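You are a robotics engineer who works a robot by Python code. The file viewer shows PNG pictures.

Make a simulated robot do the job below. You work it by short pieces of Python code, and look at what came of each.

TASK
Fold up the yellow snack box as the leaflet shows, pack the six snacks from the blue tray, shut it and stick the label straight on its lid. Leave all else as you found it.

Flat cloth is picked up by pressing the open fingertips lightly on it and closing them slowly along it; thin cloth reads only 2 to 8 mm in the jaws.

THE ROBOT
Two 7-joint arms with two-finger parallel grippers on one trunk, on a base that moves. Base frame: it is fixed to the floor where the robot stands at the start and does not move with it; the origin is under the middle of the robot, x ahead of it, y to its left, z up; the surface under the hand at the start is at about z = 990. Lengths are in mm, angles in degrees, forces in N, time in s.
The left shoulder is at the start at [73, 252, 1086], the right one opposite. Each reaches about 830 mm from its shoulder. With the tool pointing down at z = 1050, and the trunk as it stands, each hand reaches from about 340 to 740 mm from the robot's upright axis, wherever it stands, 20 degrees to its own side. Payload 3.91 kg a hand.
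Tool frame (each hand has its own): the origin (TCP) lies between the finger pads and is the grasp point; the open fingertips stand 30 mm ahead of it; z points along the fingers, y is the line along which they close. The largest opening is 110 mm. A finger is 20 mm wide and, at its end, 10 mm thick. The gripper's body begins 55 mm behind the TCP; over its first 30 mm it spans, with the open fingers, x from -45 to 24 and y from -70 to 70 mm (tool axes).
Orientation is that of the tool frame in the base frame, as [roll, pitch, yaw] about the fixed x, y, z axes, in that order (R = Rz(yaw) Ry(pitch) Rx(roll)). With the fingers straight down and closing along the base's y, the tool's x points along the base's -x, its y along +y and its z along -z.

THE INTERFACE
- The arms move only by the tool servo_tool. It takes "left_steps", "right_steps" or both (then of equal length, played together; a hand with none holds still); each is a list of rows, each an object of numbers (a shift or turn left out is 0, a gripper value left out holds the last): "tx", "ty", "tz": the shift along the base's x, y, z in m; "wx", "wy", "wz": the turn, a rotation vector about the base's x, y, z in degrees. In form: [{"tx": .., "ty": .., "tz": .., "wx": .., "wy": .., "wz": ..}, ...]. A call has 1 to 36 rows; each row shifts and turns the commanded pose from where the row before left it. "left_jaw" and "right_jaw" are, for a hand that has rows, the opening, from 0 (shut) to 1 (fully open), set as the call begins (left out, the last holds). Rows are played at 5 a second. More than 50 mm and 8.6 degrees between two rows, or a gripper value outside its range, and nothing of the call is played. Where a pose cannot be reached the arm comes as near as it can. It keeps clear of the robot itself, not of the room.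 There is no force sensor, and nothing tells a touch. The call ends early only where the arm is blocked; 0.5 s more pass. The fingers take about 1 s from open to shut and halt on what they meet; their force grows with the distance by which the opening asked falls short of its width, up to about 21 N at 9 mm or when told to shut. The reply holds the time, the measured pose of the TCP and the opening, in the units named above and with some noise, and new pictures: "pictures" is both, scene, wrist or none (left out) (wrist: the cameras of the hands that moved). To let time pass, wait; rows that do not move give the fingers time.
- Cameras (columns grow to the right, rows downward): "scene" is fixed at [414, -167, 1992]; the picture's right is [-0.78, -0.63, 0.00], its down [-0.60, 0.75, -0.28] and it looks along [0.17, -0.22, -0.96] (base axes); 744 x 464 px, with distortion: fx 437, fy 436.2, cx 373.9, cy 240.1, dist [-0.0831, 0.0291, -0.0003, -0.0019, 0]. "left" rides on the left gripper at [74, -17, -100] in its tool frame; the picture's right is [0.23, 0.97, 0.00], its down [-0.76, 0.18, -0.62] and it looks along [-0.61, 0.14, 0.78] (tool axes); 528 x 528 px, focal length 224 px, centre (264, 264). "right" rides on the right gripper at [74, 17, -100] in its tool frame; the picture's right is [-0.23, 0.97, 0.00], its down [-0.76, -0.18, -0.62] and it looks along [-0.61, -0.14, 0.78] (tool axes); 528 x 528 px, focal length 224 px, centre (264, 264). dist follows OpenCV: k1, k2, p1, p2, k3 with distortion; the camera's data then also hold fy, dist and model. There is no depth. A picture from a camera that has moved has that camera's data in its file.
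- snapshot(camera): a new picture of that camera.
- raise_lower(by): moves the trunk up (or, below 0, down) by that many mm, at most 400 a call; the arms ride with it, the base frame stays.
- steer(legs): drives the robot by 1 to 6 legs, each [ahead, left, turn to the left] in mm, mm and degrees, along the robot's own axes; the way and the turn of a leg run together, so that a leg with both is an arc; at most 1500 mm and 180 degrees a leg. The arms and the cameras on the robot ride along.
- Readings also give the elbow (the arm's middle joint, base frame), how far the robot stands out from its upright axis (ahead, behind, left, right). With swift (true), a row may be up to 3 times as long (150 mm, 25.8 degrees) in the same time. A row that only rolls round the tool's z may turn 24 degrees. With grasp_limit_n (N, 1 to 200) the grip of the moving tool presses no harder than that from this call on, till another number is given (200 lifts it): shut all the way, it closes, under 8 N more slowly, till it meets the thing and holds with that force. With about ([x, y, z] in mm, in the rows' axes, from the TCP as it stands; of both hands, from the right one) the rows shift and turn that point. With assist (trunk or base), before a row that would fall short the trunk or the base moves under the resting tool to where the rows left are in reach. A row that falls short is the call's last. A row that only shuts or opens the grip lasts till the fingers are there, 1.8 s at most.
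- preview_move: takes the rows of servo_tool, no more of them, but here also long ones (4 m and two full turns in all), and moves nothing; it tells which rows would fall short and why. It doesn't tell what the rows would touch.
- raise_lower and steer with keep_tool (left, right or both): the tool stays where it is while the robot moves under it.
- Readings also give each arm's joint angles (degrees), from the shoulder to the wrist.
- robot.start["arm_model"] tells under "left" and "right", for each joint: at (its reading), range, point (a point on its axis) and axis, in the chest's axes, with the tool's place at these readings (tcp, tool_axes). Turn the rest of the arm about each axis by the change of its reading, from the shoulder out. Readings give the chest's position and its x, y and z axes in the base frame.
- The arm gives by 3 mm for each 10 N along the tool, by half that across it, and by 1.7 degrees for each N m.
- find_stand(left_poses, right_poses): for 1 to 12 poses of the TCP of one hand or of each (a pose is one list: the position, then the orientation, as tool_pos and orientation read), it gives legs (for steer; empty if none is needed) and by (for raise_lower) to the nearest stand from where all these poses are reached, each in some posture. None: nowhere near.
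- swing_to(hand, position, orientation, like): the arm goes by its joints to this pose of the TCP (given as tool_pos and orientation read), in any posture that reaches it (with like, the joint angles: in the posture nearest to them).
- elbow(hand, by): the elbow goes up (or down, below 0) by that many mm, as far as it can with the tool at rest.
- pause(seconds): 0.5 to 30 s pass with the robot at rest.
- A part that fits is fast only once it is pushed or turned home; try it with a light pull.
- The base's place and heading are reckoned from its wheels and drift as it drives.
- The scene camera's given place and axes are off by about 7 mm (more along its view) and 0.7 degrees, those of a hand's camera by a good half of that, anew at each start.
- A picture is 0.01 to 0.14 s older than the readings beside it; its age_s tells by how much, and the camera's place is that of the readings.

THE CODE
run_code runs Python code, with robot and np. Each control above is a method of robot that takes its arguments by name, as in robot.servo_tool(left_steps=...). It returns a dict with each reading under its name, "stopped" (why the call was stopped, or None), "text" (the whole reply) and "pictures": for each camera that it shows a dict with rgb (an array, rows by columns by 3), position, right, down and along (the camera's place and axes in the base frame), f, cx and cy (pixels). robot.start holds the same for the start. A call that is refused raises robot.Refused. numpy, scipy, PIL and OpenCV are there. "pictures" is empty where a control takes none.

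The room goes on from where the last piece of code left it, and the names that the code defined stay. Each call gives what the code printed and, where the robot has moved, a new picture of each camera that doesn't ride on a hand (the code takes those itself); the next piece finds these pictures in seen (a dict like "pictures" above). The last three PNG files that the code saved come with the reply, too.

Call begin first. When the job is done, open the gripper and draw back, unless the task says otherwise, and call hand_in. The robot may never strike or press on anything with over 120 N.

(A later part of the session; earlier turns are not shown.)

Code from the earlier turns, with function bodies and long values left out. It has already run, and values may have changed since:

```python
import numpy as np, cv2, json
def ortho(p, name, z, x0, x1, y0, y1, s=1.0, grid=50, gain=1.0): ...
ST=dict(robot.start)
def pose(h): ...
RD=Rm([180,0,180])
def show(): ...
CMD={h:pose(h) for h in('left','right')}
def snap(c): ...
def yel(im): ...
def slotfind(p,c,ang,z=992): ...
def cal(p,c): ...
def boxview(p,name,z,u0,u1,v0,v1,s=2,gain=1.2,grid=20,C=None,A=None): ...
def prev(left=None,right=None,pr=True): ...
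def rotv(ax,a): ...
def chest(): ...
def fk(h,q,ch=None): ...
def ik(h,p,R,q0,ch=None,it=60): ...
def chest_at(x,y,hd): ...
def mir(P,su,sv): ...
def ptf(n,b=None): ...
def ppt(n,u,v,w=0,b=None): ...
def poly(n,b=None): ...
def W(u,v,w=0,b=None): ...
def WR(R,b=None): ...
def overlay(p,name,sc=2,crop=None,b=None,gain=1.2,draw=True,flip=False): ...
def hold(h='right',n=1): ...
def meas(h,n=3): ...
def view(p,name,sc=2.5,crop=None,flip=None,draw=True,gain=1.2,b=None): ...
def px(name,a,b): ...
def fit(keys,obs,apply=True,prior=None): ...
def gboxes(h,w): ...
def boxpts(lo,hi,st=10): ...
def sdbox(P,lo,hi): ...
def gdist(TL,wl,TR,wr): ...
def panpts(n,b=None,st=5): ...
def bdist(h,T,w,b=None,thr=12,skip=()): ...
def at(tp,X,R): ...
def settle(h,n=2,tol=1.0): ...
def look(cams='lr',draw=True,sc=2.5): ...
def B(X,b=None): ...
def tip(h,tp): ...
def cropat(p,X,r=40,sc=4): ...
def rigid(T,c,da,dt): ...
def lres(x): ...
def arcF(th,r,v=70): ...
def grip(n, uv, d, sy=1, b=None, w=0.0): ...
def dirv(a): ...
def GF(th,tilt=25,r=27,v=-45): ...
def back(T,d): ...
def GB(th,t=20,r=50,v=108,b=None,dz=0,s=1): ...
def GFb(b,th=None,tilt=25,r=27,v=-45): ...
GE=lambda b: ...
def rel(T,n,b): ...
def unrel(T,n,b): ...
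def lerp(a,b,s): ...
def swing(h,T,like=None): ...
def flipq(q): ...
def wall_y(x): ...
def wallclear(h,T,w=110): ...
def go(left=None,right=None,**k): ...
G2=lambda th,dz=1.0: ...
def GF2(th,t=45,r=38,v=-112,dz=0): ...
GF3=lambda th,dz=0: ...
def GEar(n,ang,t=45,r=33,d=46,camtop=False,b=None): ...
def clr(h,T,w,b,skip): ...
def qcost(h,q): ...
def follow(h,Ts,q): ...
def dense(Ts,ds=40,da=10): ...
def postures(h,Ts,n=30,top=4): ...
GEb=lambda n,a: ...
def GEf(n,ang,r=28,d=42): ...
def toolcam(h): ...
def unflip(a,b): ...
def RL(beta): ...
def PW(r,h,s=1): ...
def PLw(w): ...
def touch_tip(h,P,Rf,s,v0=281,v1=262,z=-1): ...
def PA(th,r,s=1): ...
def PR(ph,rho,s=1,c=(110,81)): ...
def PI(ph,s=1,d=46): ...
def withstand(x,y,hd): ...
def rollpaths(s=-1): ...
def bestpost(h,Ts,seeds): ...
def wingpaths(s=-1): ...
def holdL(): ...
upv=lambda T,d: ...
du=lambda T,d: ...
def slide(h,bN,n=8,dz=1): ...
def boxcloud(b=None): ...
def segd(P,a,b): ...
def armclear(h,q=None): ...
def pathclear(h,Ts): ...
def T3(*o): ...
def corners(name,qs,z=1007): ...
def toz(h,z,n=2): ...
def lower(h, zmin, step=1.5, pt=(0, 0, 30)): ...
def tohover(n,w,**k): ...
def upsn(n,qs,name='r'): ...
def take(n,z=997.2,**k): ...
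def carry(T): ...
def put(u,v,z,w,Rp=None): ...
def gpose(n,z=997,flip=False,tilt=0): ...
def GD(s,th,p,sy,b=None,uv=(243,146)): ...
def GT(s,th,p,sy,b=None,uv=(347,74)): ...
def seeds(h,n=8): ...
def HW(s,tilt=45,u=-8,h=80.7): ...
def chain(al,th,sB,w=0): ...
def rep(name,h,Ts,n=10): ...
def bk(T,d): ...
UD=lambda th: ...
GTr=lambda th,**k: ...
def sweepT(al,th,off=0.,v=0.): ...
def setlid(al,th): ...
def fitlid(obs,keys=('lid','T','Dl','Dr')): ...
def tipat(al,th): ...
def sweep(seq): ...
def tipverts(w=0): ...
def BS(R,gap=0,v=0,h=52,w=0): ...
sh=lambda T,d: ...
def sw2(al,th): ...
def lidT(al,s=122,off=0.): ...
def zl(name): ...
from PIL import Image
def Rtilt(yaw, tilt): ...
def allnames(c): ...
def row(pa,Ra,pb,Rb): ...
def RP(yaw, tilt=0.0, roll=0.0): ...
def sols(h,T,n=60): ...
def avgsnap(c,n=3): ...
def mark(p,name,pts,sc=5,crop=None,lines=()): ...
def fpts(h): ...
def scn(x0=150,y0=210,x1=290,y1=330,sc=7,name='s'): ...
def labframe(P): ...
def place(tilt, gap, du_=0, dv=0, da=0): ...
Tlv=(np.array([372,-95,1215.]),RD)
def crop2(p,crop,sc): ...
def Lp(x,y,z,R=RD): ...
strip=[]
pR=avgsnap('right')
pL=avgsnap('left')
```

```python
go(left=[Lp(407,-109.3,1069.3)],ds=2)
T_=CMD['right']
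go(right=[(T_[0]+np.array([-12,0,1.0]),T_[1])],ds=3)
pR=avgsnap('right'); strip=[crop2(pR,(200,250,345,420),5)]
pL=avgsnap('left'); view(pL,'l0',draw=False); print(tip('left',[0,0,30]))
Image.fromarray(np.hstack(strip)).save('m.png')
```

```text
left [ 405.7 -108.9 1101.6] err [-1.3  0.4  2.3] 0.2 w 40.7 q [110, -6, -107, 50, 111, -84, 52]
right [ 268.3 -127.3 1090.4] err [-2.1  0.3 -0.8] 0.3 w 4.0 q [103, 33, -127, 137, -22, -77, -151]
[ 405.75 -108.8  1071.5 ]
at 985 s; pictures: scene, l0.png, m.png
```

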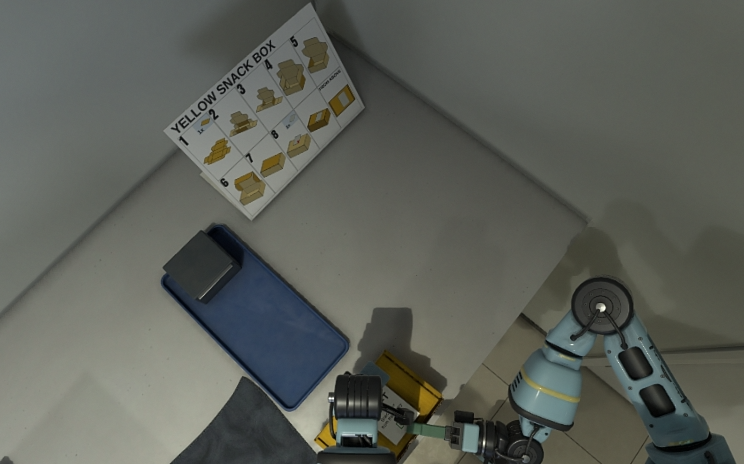

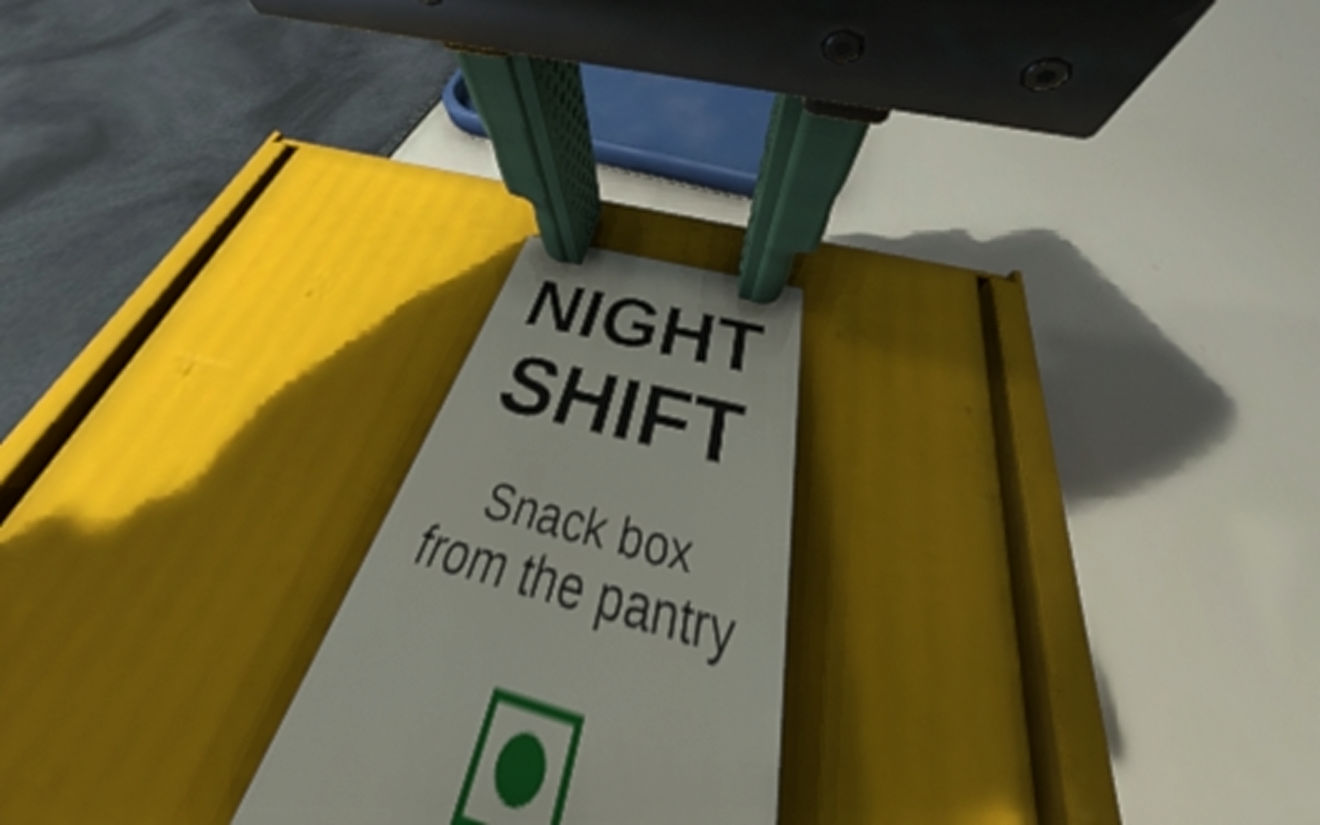

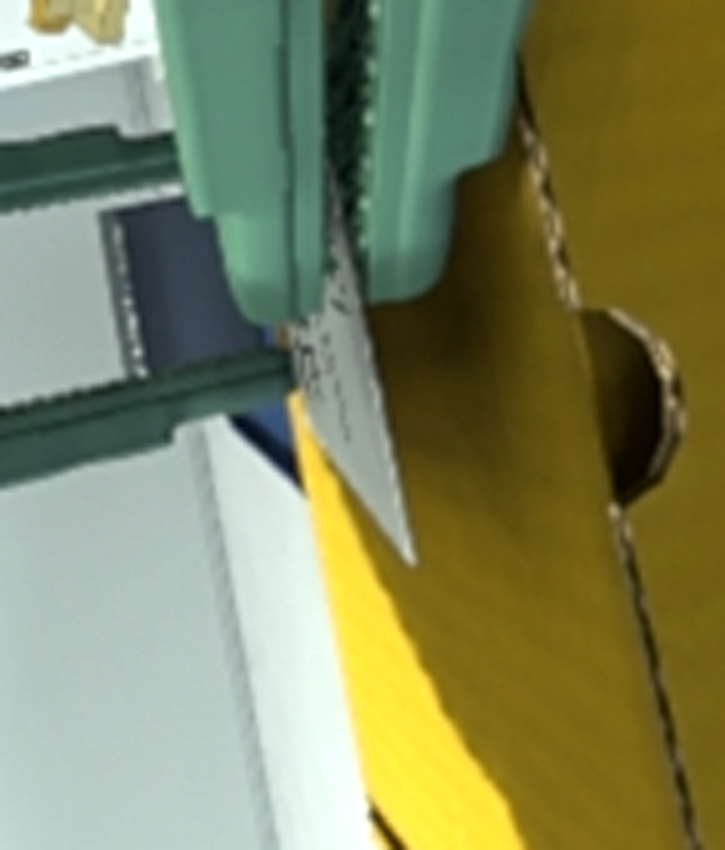

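```python
T_=CMD['right']
go(right=[(T_[0]+np.array([-16,0,0.5]),T_[1])],ds=3); hold('right',2)
pR=avgsnap('right'); strip=[crop2(pR,(200,250,345,420),5)]
pL=avgsnap('left'); view(pL,'l0',draw=False); print(tip('left',[0,0,30]))
Image.fromarray(np.hstack(strip)).save('m.png')
```

```text
right [ 253.9 -127.4 1092.1] err [-0.5  0.2  0.4] 0.3 w 3.9 q [102, 33, -127, 140, -23, -80, -152]
[ 404.65 -109.54 1071.8 ]
at 987 s; pictures: scene, l0.png, m.png
```

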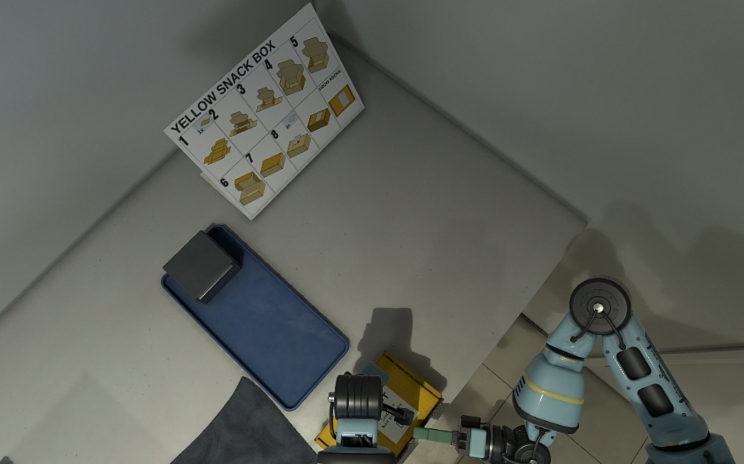

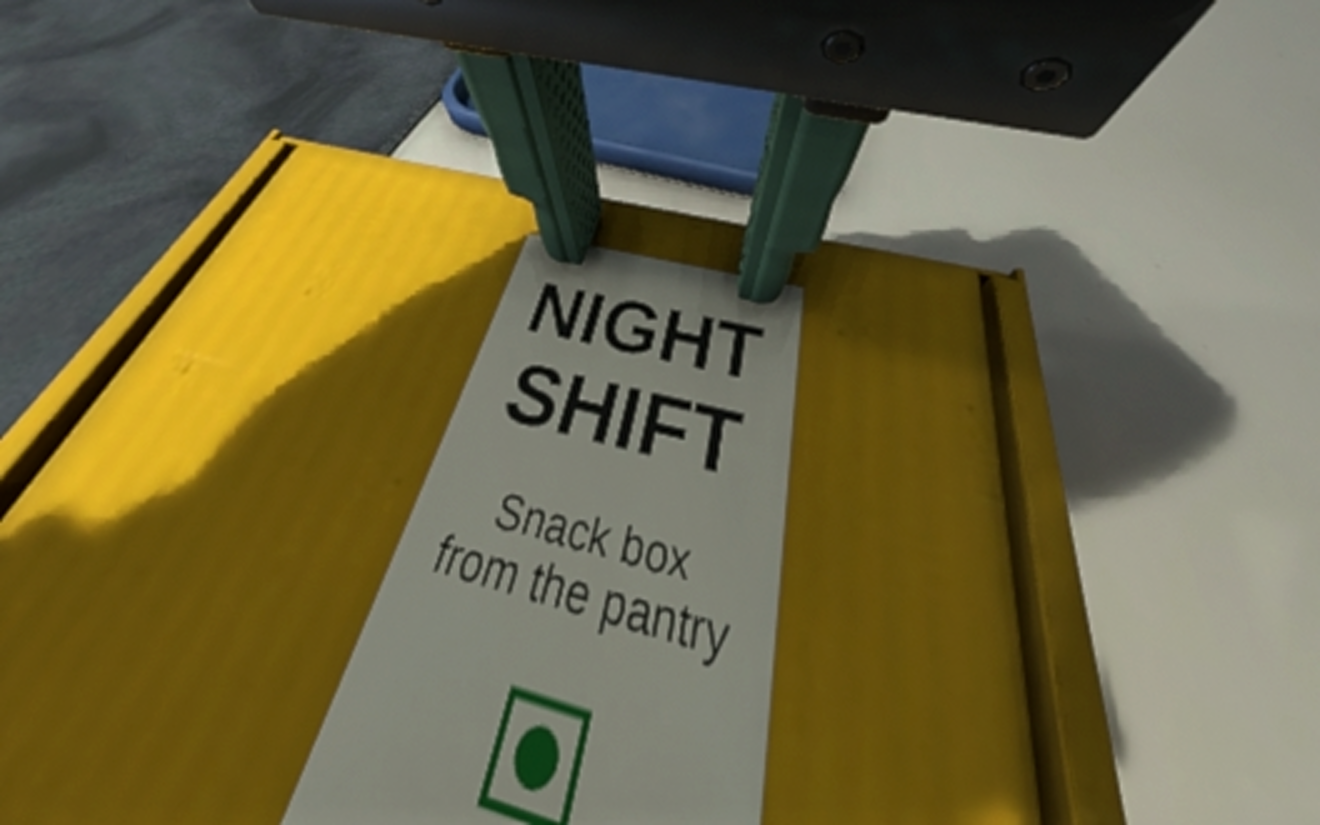

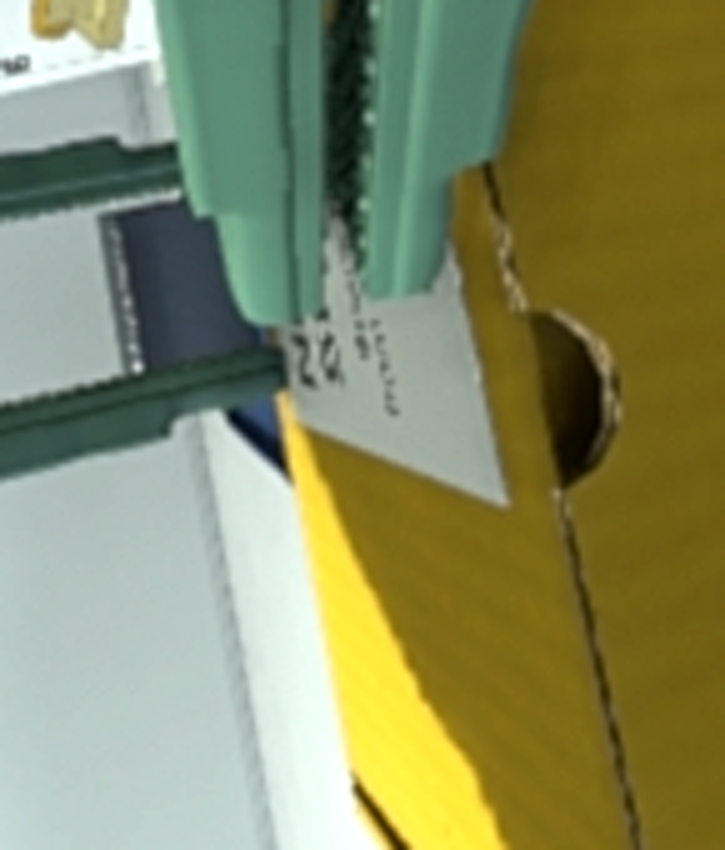

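```python
T_=CMD['right']
go(right=[(T_[0]+np.array([0,-10,25.]),T_[1]),(T_[0]+np.array([-10,-70,35.]),T_[1])],ds=15)
go(left=[Lp(407,-109.3,1090)],ds=5)
go(left=[Tlv],lj=110,ds=25); hold('left',2)
pL=avgsnap('left',4); o=ortho(pL,'o.png',1070.5,255,440,-215,35,s=5.0,grid=50,gain=1.5)
pR=avgsnap('right'); view(pR,'r0',draw=False)
```

```text
clock: 988.2
left_tool_pos: [404.6, -109.7, 1101.8]
left_orientation: [179.8, 0.1, -180.0]
left_width: 40.4
left_joint angles: [109.9, -5.8, -107.5, 50.0, 110.8, -83.7, 52.5]
left_elbow: [195.4, 115.6, 1314.5]
right_tool_pos: [254.3, -147.4, 1118.8]
right_orientation: [97.5, -4.4, 119.7]
right_width: 3.9
right_joint angles: [106.6, 38.4, -127.4, 143.8, -20.8, -76.1, -152.8]
right_elbow: [156.5, -510.5, 1277.8]
right hand out of reach, approached as far as the arm can: row 4 (row 4: joint 4 at its end (1 is at the shoulder); short by 14.0 mm and 0.0 degrees)
right joints allow a turn about the tool's z of: [360.0, -40.0]
trunk travel left (down, up): [-509.0, 5.0]
robot x, y, heading: [-135.9, -74.9, 0.7]
stands out: [589.0, 280.0, 312.0, 517.0]
chest position: [-144.1, -76.6, 1259.6]
chest axes: [[0.9898, 0.0087, -0.1423], [-0.0088, 1.0, -0.0001], [0.1423, 0.0014, 0.9898]]
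Traceback (most recent call last):
  File "code225", line 3, in <module>
    go(right=[(T_[0]+np.array([0,-10,25.]),T_[1]),(T_[0]+np.array([-10,-70,35.]),T_[1])],ds=15)
    ~~^^^^^^^^^^^^^^^^^^^^^^^^^^^^^^^^^^^^^^^^^^^^^^^^^^^^^^^^^^^^^^^^^^^^^^^^^^^^^^^^^^^^^^^^^
  File "code54", line 13, in go
    r=_go(left,right,**k)
  File "code4", line 48, in go
    if 'short' in r['text'] : print(r['text']);sync();raise RuntimeError('short')
                                                      ^^^^^^^^^^^^^^^^^^^^^^^^^^^
RuntimeError: short
at 988 s; pictures: scene
```

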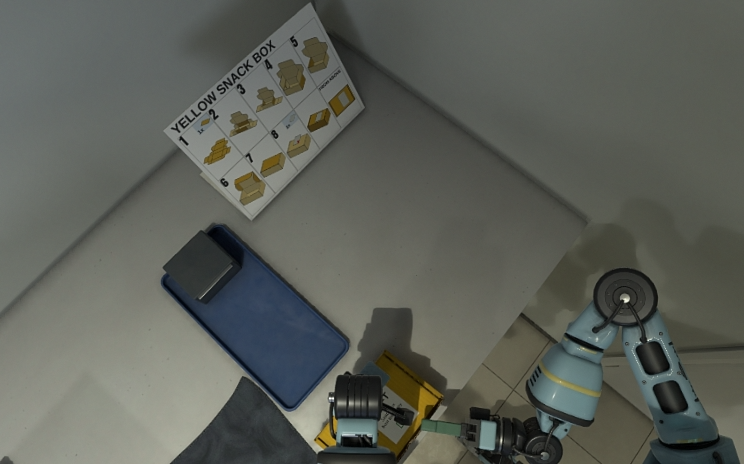

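```python
go(left=[Lp(405,-109.5,1090)],ds=5)
go(left=[Tlv],lj=110,ds=25)
Tr1=(np.array([280,-165,1160.]),RP(40,10)); Tr2=(np.array([330,-290,1150.]),RP(75,15))
if prev(right=[Tr1,Tr2]):
    print(pathclear('right',[Tr1,Tr2]))
    q=follow('right',dense([CMD['right'],Tr1,Tr2]),np.array(ST['right_joint angles']))
    print(None if q is None else [np.round(fk('right',x)[2][3]).tolist() for x in q[::3]])
hold('left',2)
pL=avgsnap('left',4); o=ortho(pL,'o.png',1070.5,255,440,-215,35,s=5.0,grid=50,gain=1.5)
pR=avgsnap('right'); view(pR,'r0',draw=False)
```

```text
left [ 407.1 -110.1 1117.2] err [ 2.1 -0.6 -2.8] 0.5 w 40.4 q [112, -6, -108, 50, 113, -84, 52]
left [ 372.6  -95.1 1211.5] err [ 0.6 -0.1 -3.5] 0.2 w 109.6 q [121, 0, -103, 59, 117, -91, 56]
every row is in reach
[318 136]
[[152.0, -513.0, 1279.0], [61.0, -600.0, 1313.0], [18.0, -626.0, 1204.0]]
at 991 s; pictures: scene, o.png, r0.png
```

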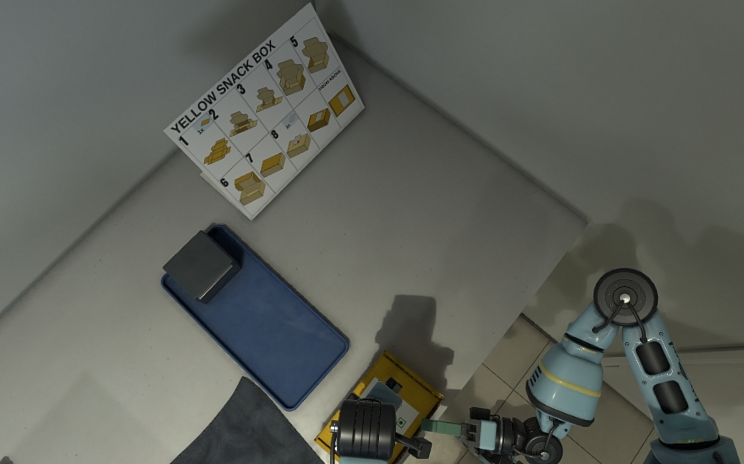

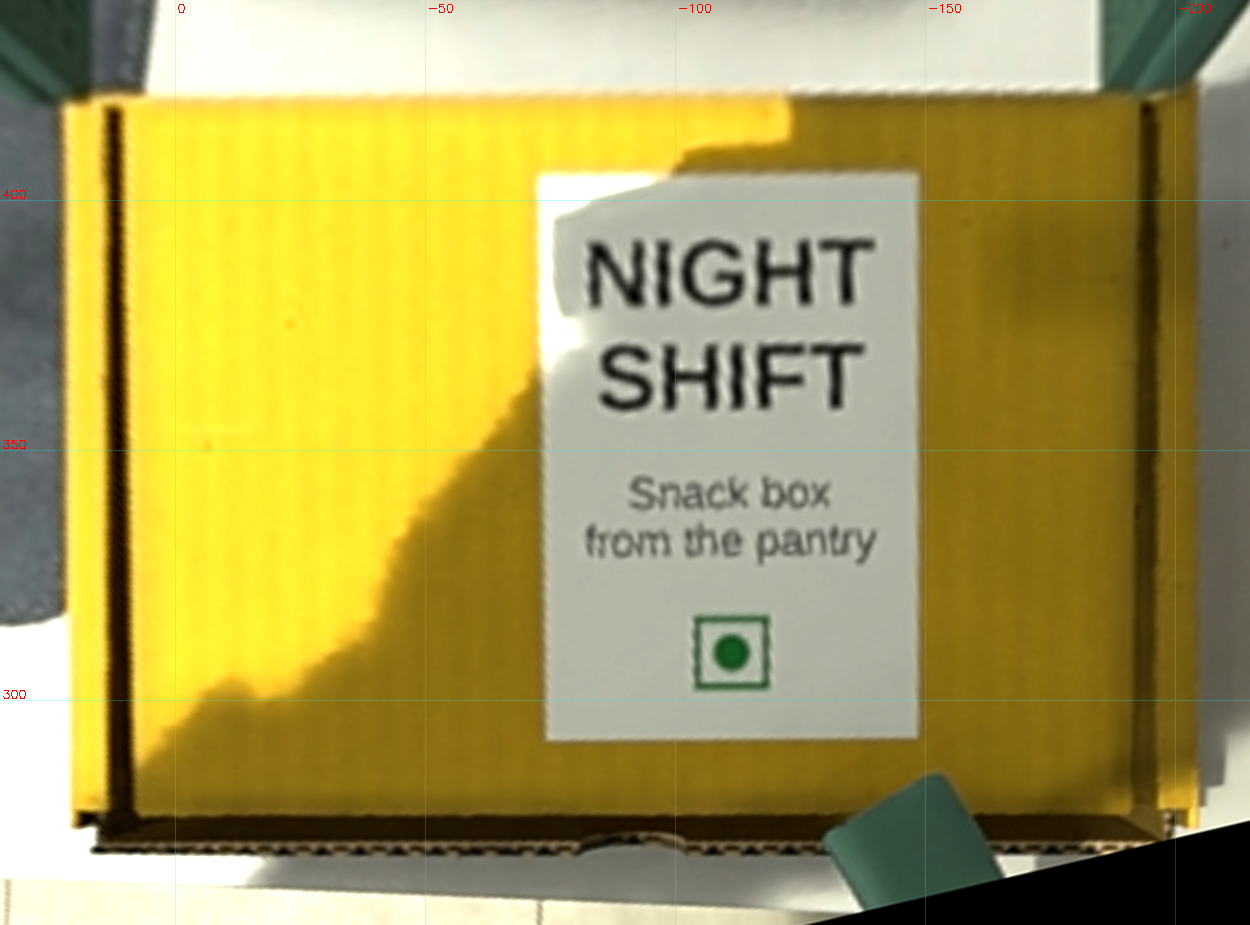

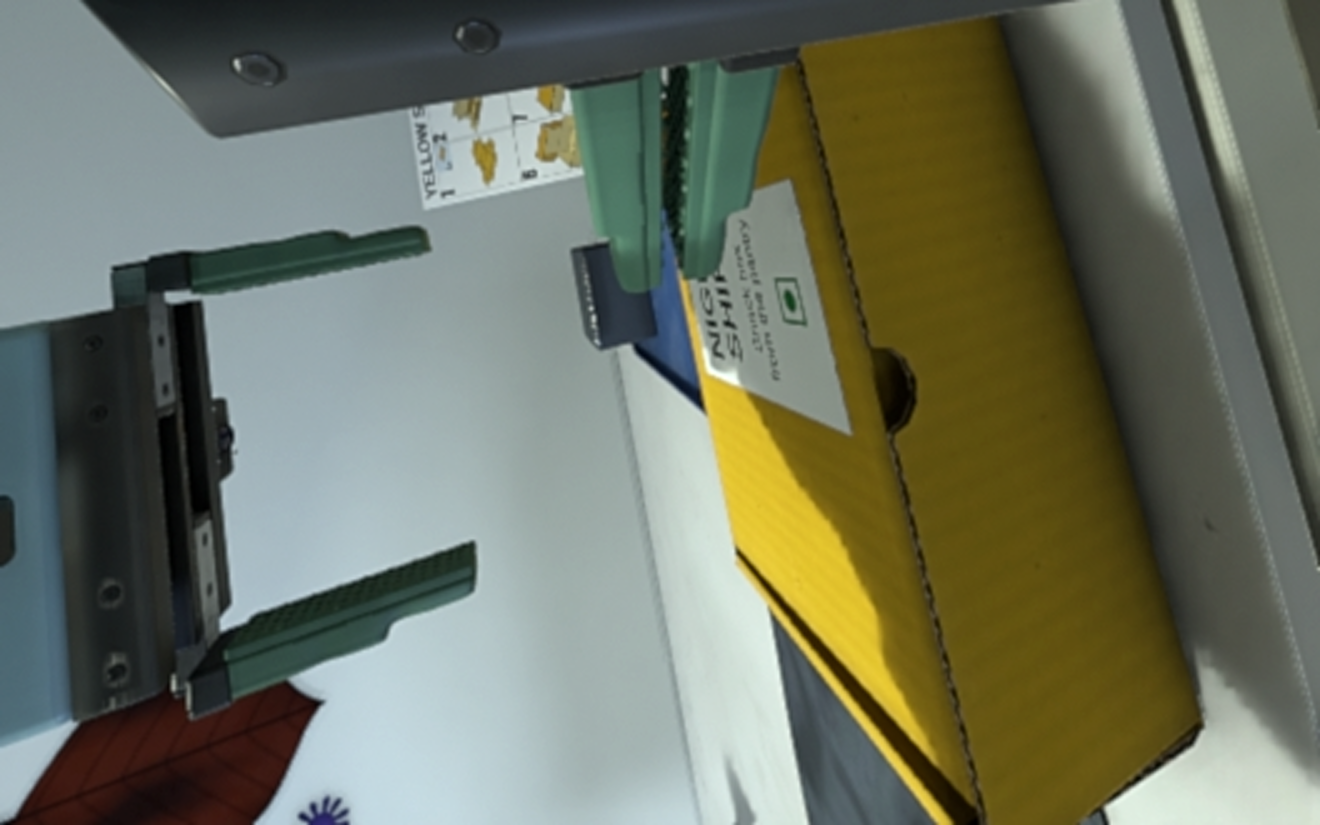

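```python
Tr2=(np.array([335,-275,1145.]),RP(70,15))
go(right=[Tr1,Tr2],ds=20,rj=60); show()
def lidz(x): return 1071.8-(420-x)*0.028
def press(x,y,w,depth=3.0,n=3):
    z=lidz(x)
    go(left=[Lp(x+1.5,y,z+12)],lj=w,ds=20,quiet=True)
    if abs(ST['left_width']-w)>3: hold('left',2)
    go(left=[Lp(x+1.5,y,z+2),Lp(x+1.5,y,z-depth)],ds=3,quiet=True); hold('left',n)
    t=tip('left',[0,0,30]); print('press',x,y,'tip',np.round(t,1),'over',round(t[2]-(z-depth),1))
    p=cal(snap('right'),'right')
    go(left=[Lp(x+1.5,y,z+12)],ds=6,quiet=True)
    return p
go(left=[Lp(350,-110,1120)],lj=44,ds=25)
p=press(348,-110,44)
view(p,'r0',draw=False); pL=avgsnap('left'); view(pL,'l0',draw=False)
```

```text
right [ 333.3 -274.5 1145.3] err [-1.7  0.5  0.3] 0.4 w 59.9 q [82, 69, -81, 110, -31, 31, -162]
left [373.0, -93.6, 1211.6] [-179.8, 0.1, -180.0] w 109.6 q [121.3, -0.5, -103.2, 58.6, 116.6, -91.2, 56.2] elb [182.9, 145.8, 1381.9]
right [333.3, -274.5, 1145.3] [105.2, 0.0, 160.4] w 59.9 q [81.8, 68.9, -81.1, 109.6, -30.8, 30.9, -161.8] elb [22.5, -626.4, 1219.5]
base [-135.9, -74.9, 0.7] out [557.0, 280.0, 311.0, 622.0] chest [-147.1, -76.2, 1259.1] trunk [-509.0, 5.0] clock 994.0
left [ 351.6 -110.4 1147.6] err [ 1.6 -0.4 -2.4] 0.1 w 43.9 q [118, 0, -106, 68, 114, -83, 63]
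press 348 -110 tip [ 352.3 -108.8 1068.6] over 1.8
at 999 s; pictures: scene, r0.png, l0.png
```

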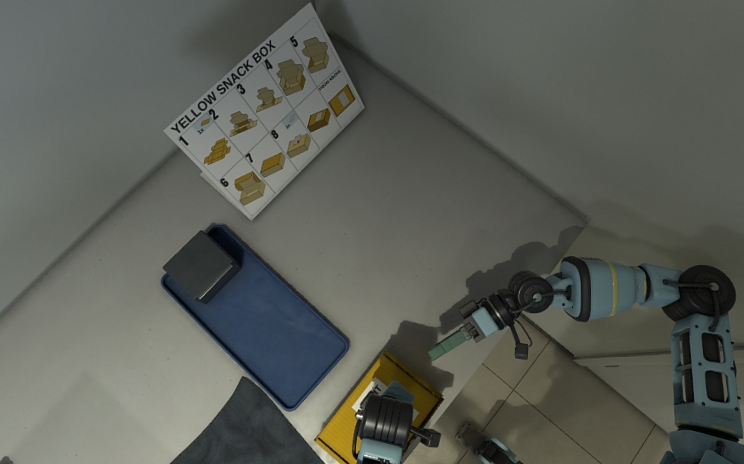

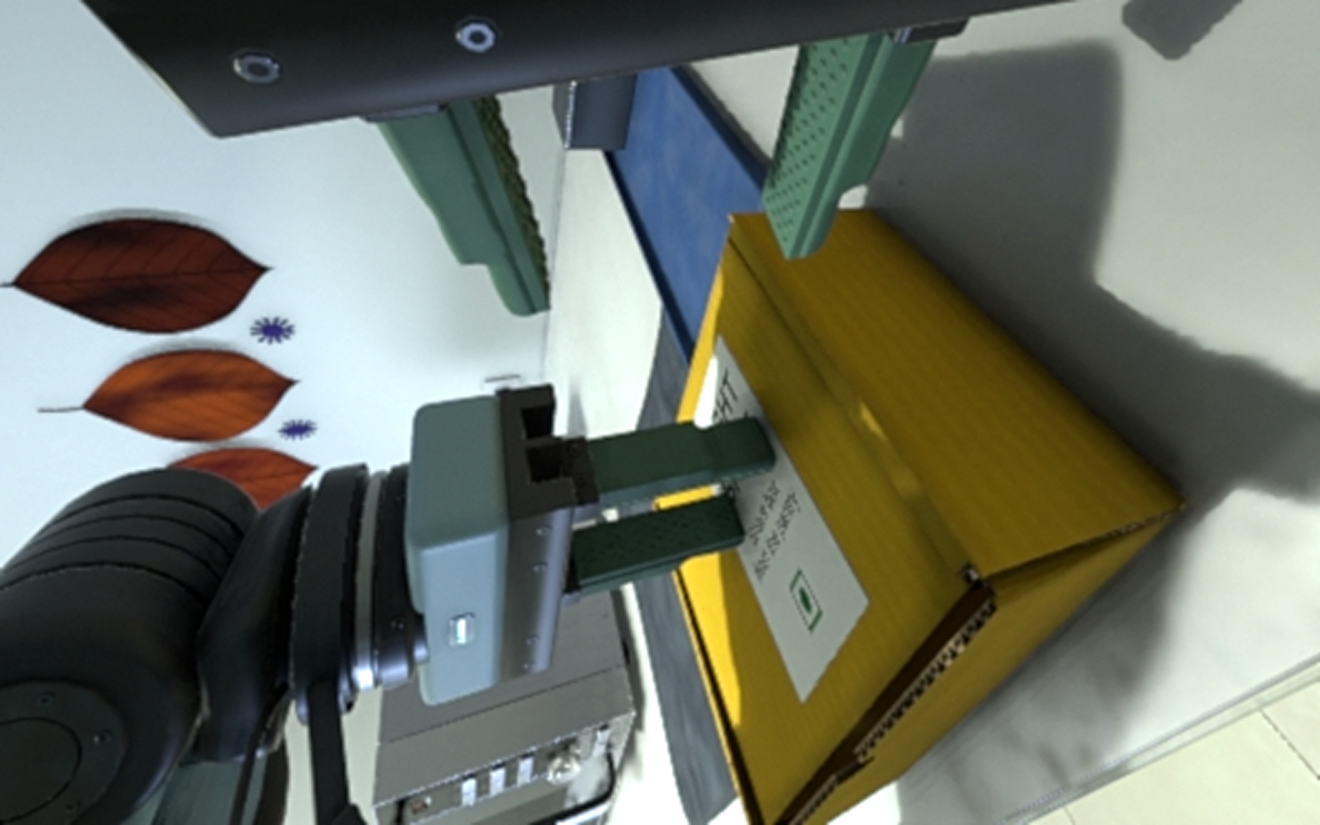

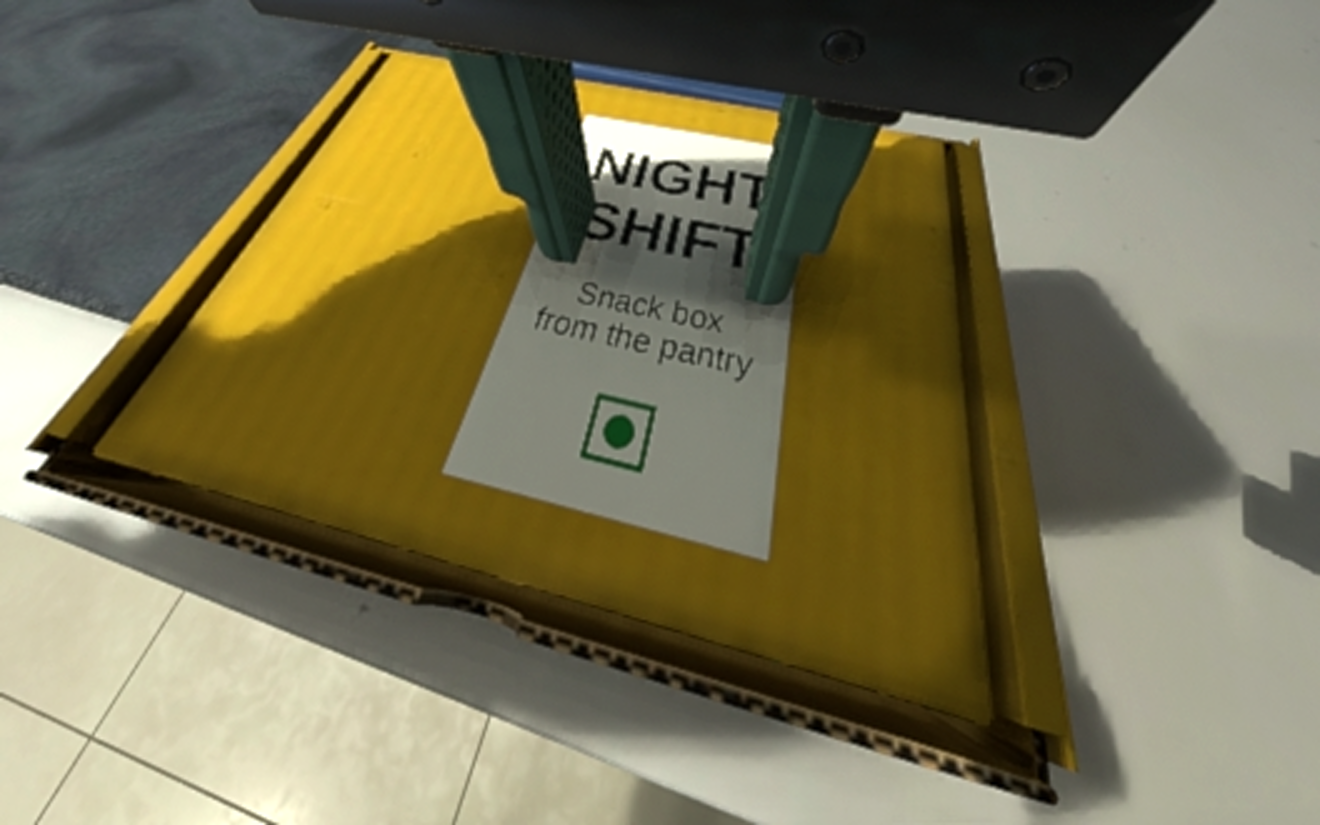

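```python
for x in (392,370,347):
    p=press(x,-110,44,depth=5.0,n=4)
view(p,'r0',draw=False); pL=avgsnap('left'); view(pL,'l0',draw=False)
```

```text
press 392 -110 tip [ 395.6 -108.8 1069.5] over 3.5
press 370 -110 tip [ 373.2 -110.6 1070.9] over 5.5
press 347 -110 tip [ 350.3 -109.7 1068.8] over 4.0
at 1013 s; pictures: scene, r0.png, l0.png
```

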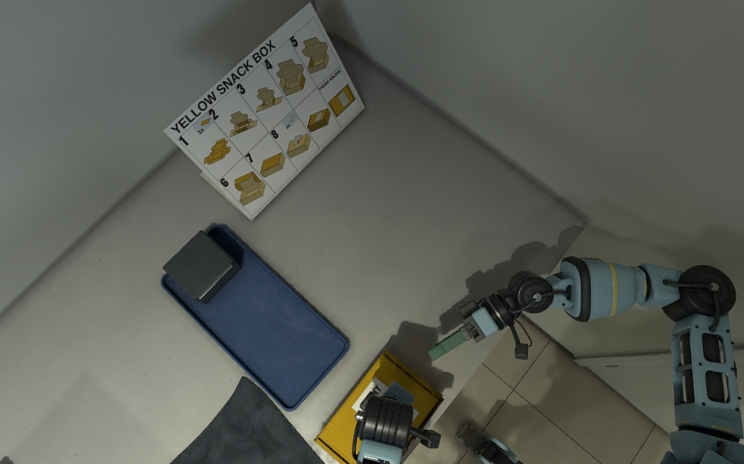

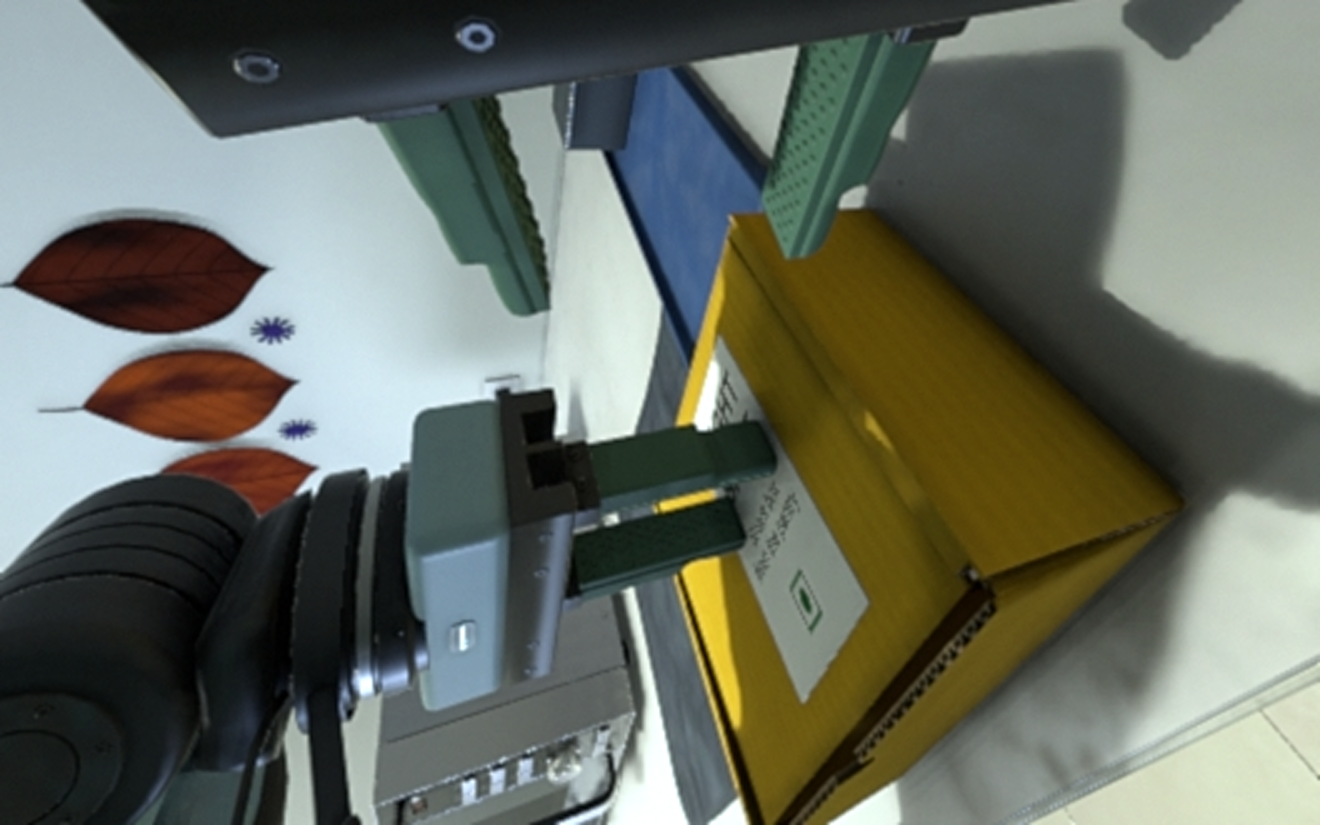

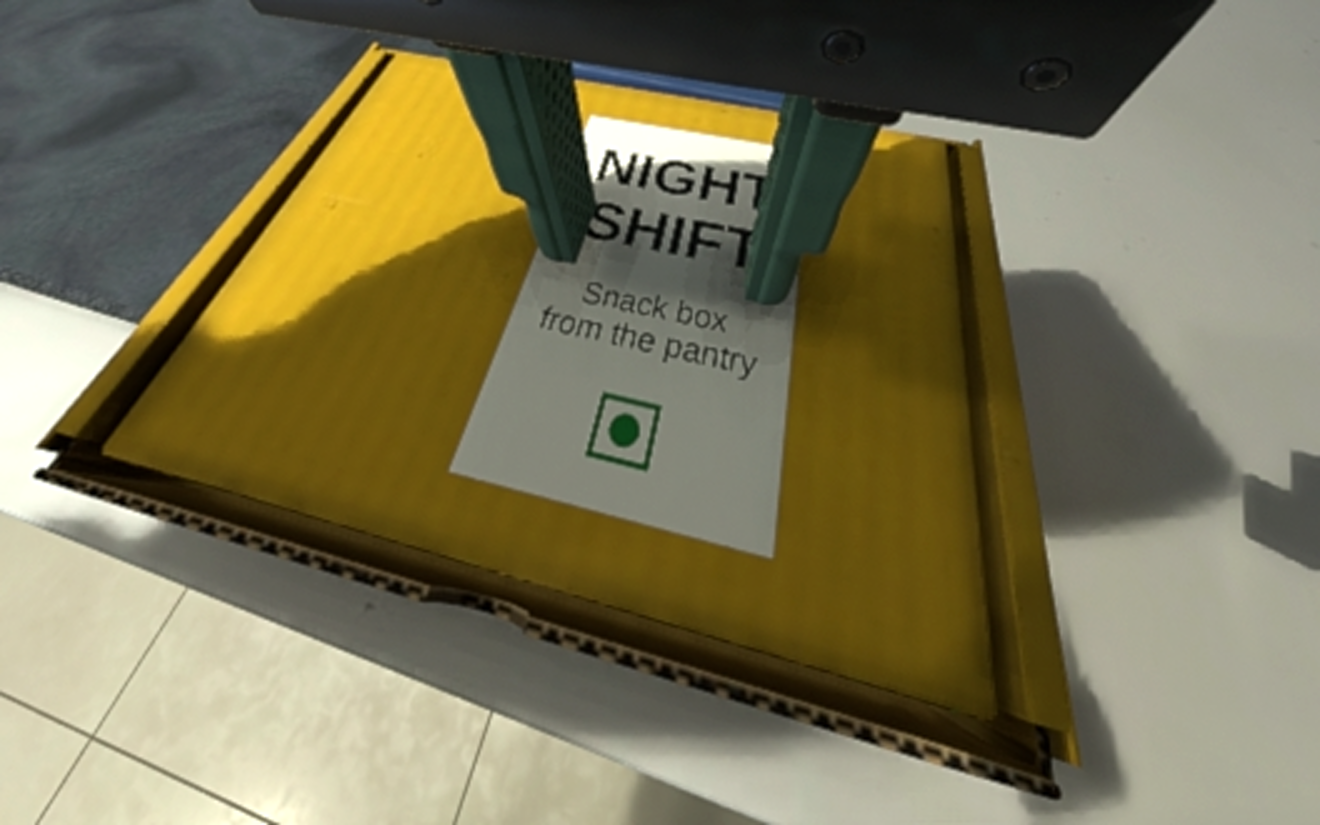

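```python
for x in (323,301):
    p=press(x,-110,44,depth=4.5,n=4)
view(p,'r0',draw=False)
for x in (303,326,348,370,391):
    p=press(x,-110,10,depth=4.0,n=3)
go(left=[Lp(392,-110,1120)],ds=15)
go(left=[Tlv],lj=110,ds=25); hold('left',2)
pL=avgsnap('left',4); o=ortho(pL,'o.png',1069.5,255,440,-215,35,s=5.0,grid=50,gain=1.5)
pR=avgsnap('right'); view(pR,'r',draw=False)
```

```text
press 323 -110 tip [ 325.2 -110.2 1068.8] over 4.2
press 301 -110 tip [ 304.9 -111.2 1067.9] over 3.9
press 303 -110 tip [ 305.  -110.1 1067.5] over 3.0
press 326 -110 tip [ 330.1 -110.6 1068.7] over 3.5
press 348 -110 tip [ 352.  -110.9 1069. ] over 3.2
press 370 -110 tip [ 373.5 -111.1 1069.5] over 3.1
press 391 -110 tip [ 394.4 -110.7 1069.9] over 2.9
left [ 393.4 -109.1 1146.1] err [ 1.4  0.9 -3.9] 0.3 w 9.7 q [115, -4, -106, 54, 113, -86, 54]
left [ 373.1  -96.4 1210.7] err [ 1.1 -1.4 -4.3] 0.2 w 109.3 q [121, -1, -103, 58, 117, -91, 56]
at 1045 s; pictures: scene, r0.png, o.png, r.png
```

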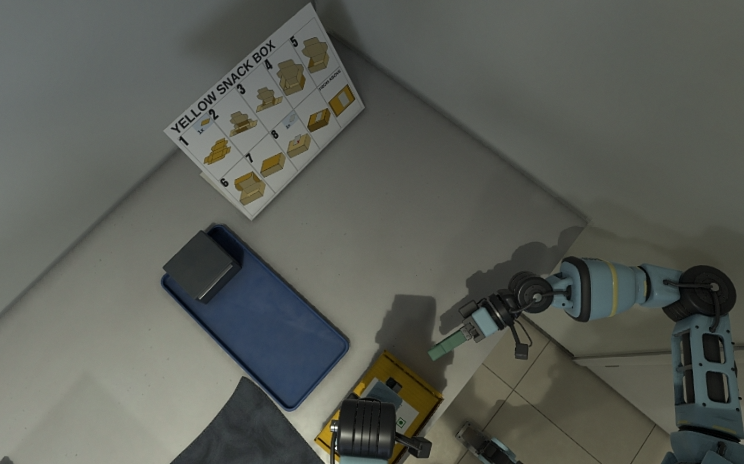

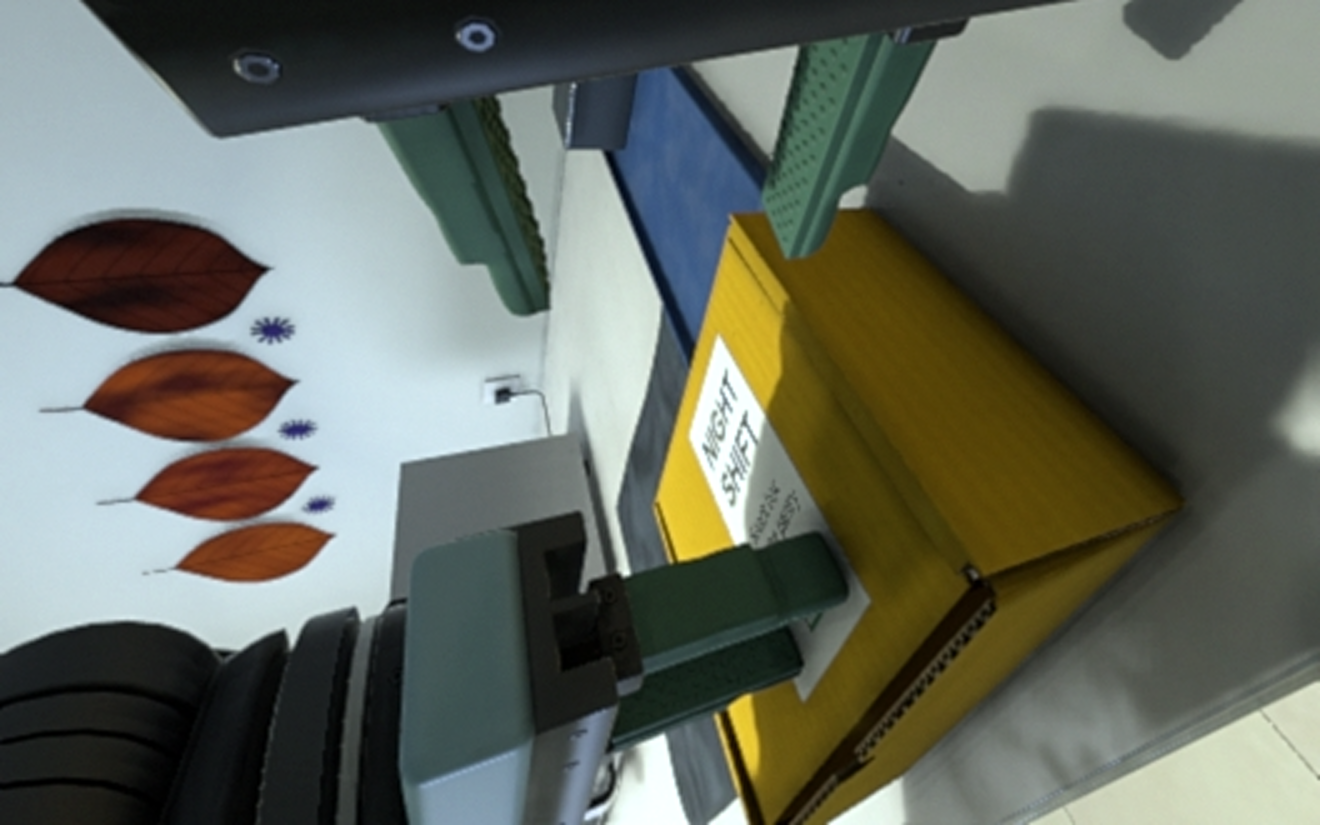

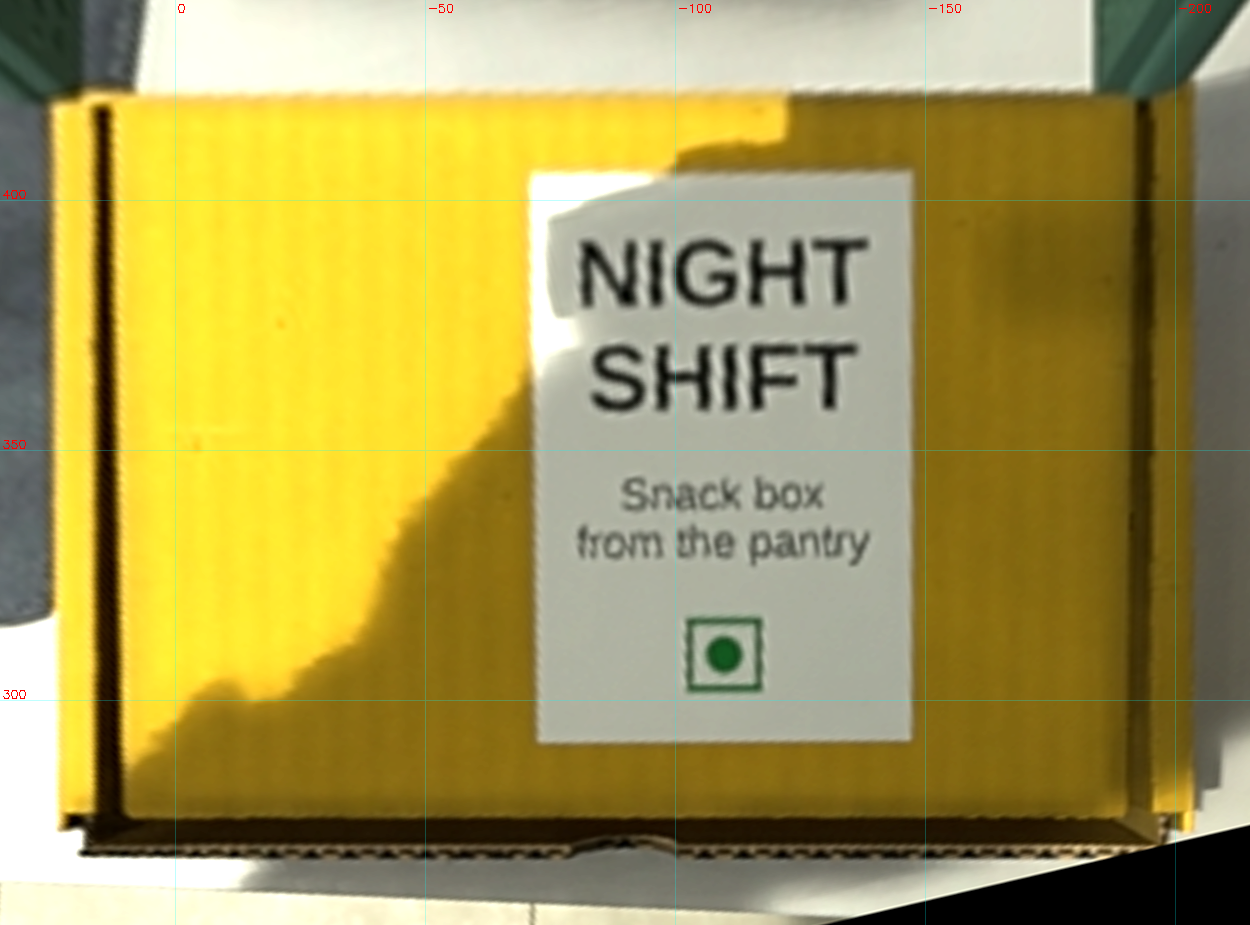

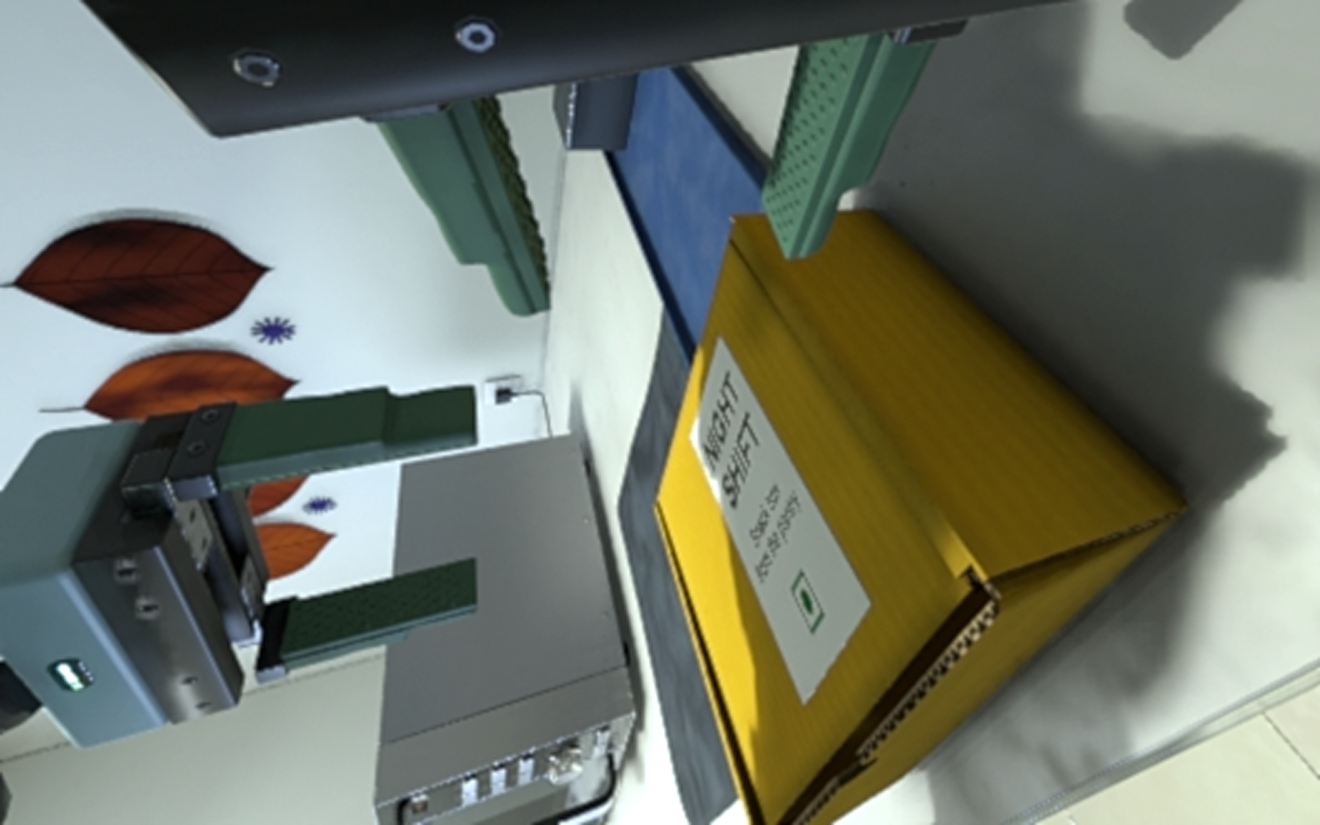

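```python
go(left=[Lp(348,-110,1120),Lp(348,-110,1080)],lj=44,ds=20)
go(left=[Lp(348,-110,1071),Lp(348,-110,1067.8)],ds=2); hold('left',2)
print(tip('left',[0,0,30]))
pa=avgsnap('left',4); pra=avgsnap('right',4)
go(left=[Lp(348,-104,1067.8)],ds=1.5); hold('left',2)
print(tip('left',[0,0,30]))
pb=avgsnap('left',4); prb=avgsnap('right',4)
go(left=[Lp(348,-104,1085)],ds=5)
view(pa,'t0',draw=False); view(pb,'t1',draw=False)
a_=crop2(pra,(250,260,500,528),4); b_=crop2(prb,(250,260,500,528),4)
d_=np.clip(128+2*(b_.astype(int)-a_.astype(int)),0,255).astype(np.uint8)
Image.fromarray(d_).save('m.png')
```

```text
left [ 349.7 -110.6 1109.3] err [ 1.7 -0.6 -0.7] 0.2 w 44.4 q [116, 0, -108, 70, 113, -79, 65]
left [ 349.5 -110.3 1099.9] err [ 1.5 -0.3  2.1] 0.3 w 44.4 q [115, 1, -109, 71, 112, -78, 65]
[ 349.6 -110.3 1069.9]
left [ 349.2 -106.1 1099.2] err [ 1.2 -2.1  1.4] 0.3 w 43.8 q [115, 2, -109, 72, 112, -78, 65]
[ 349.3 -106.2 1069.1]
left [ 350.2 -103.5 1114.3] err [ 2.2  0.5 -0.7] 0.1 w 44.4 q [116, 2, -108, 72, 112, -80, 65]
at 1051 s; pictures: scene, t0.png, t1.png, m.png
```

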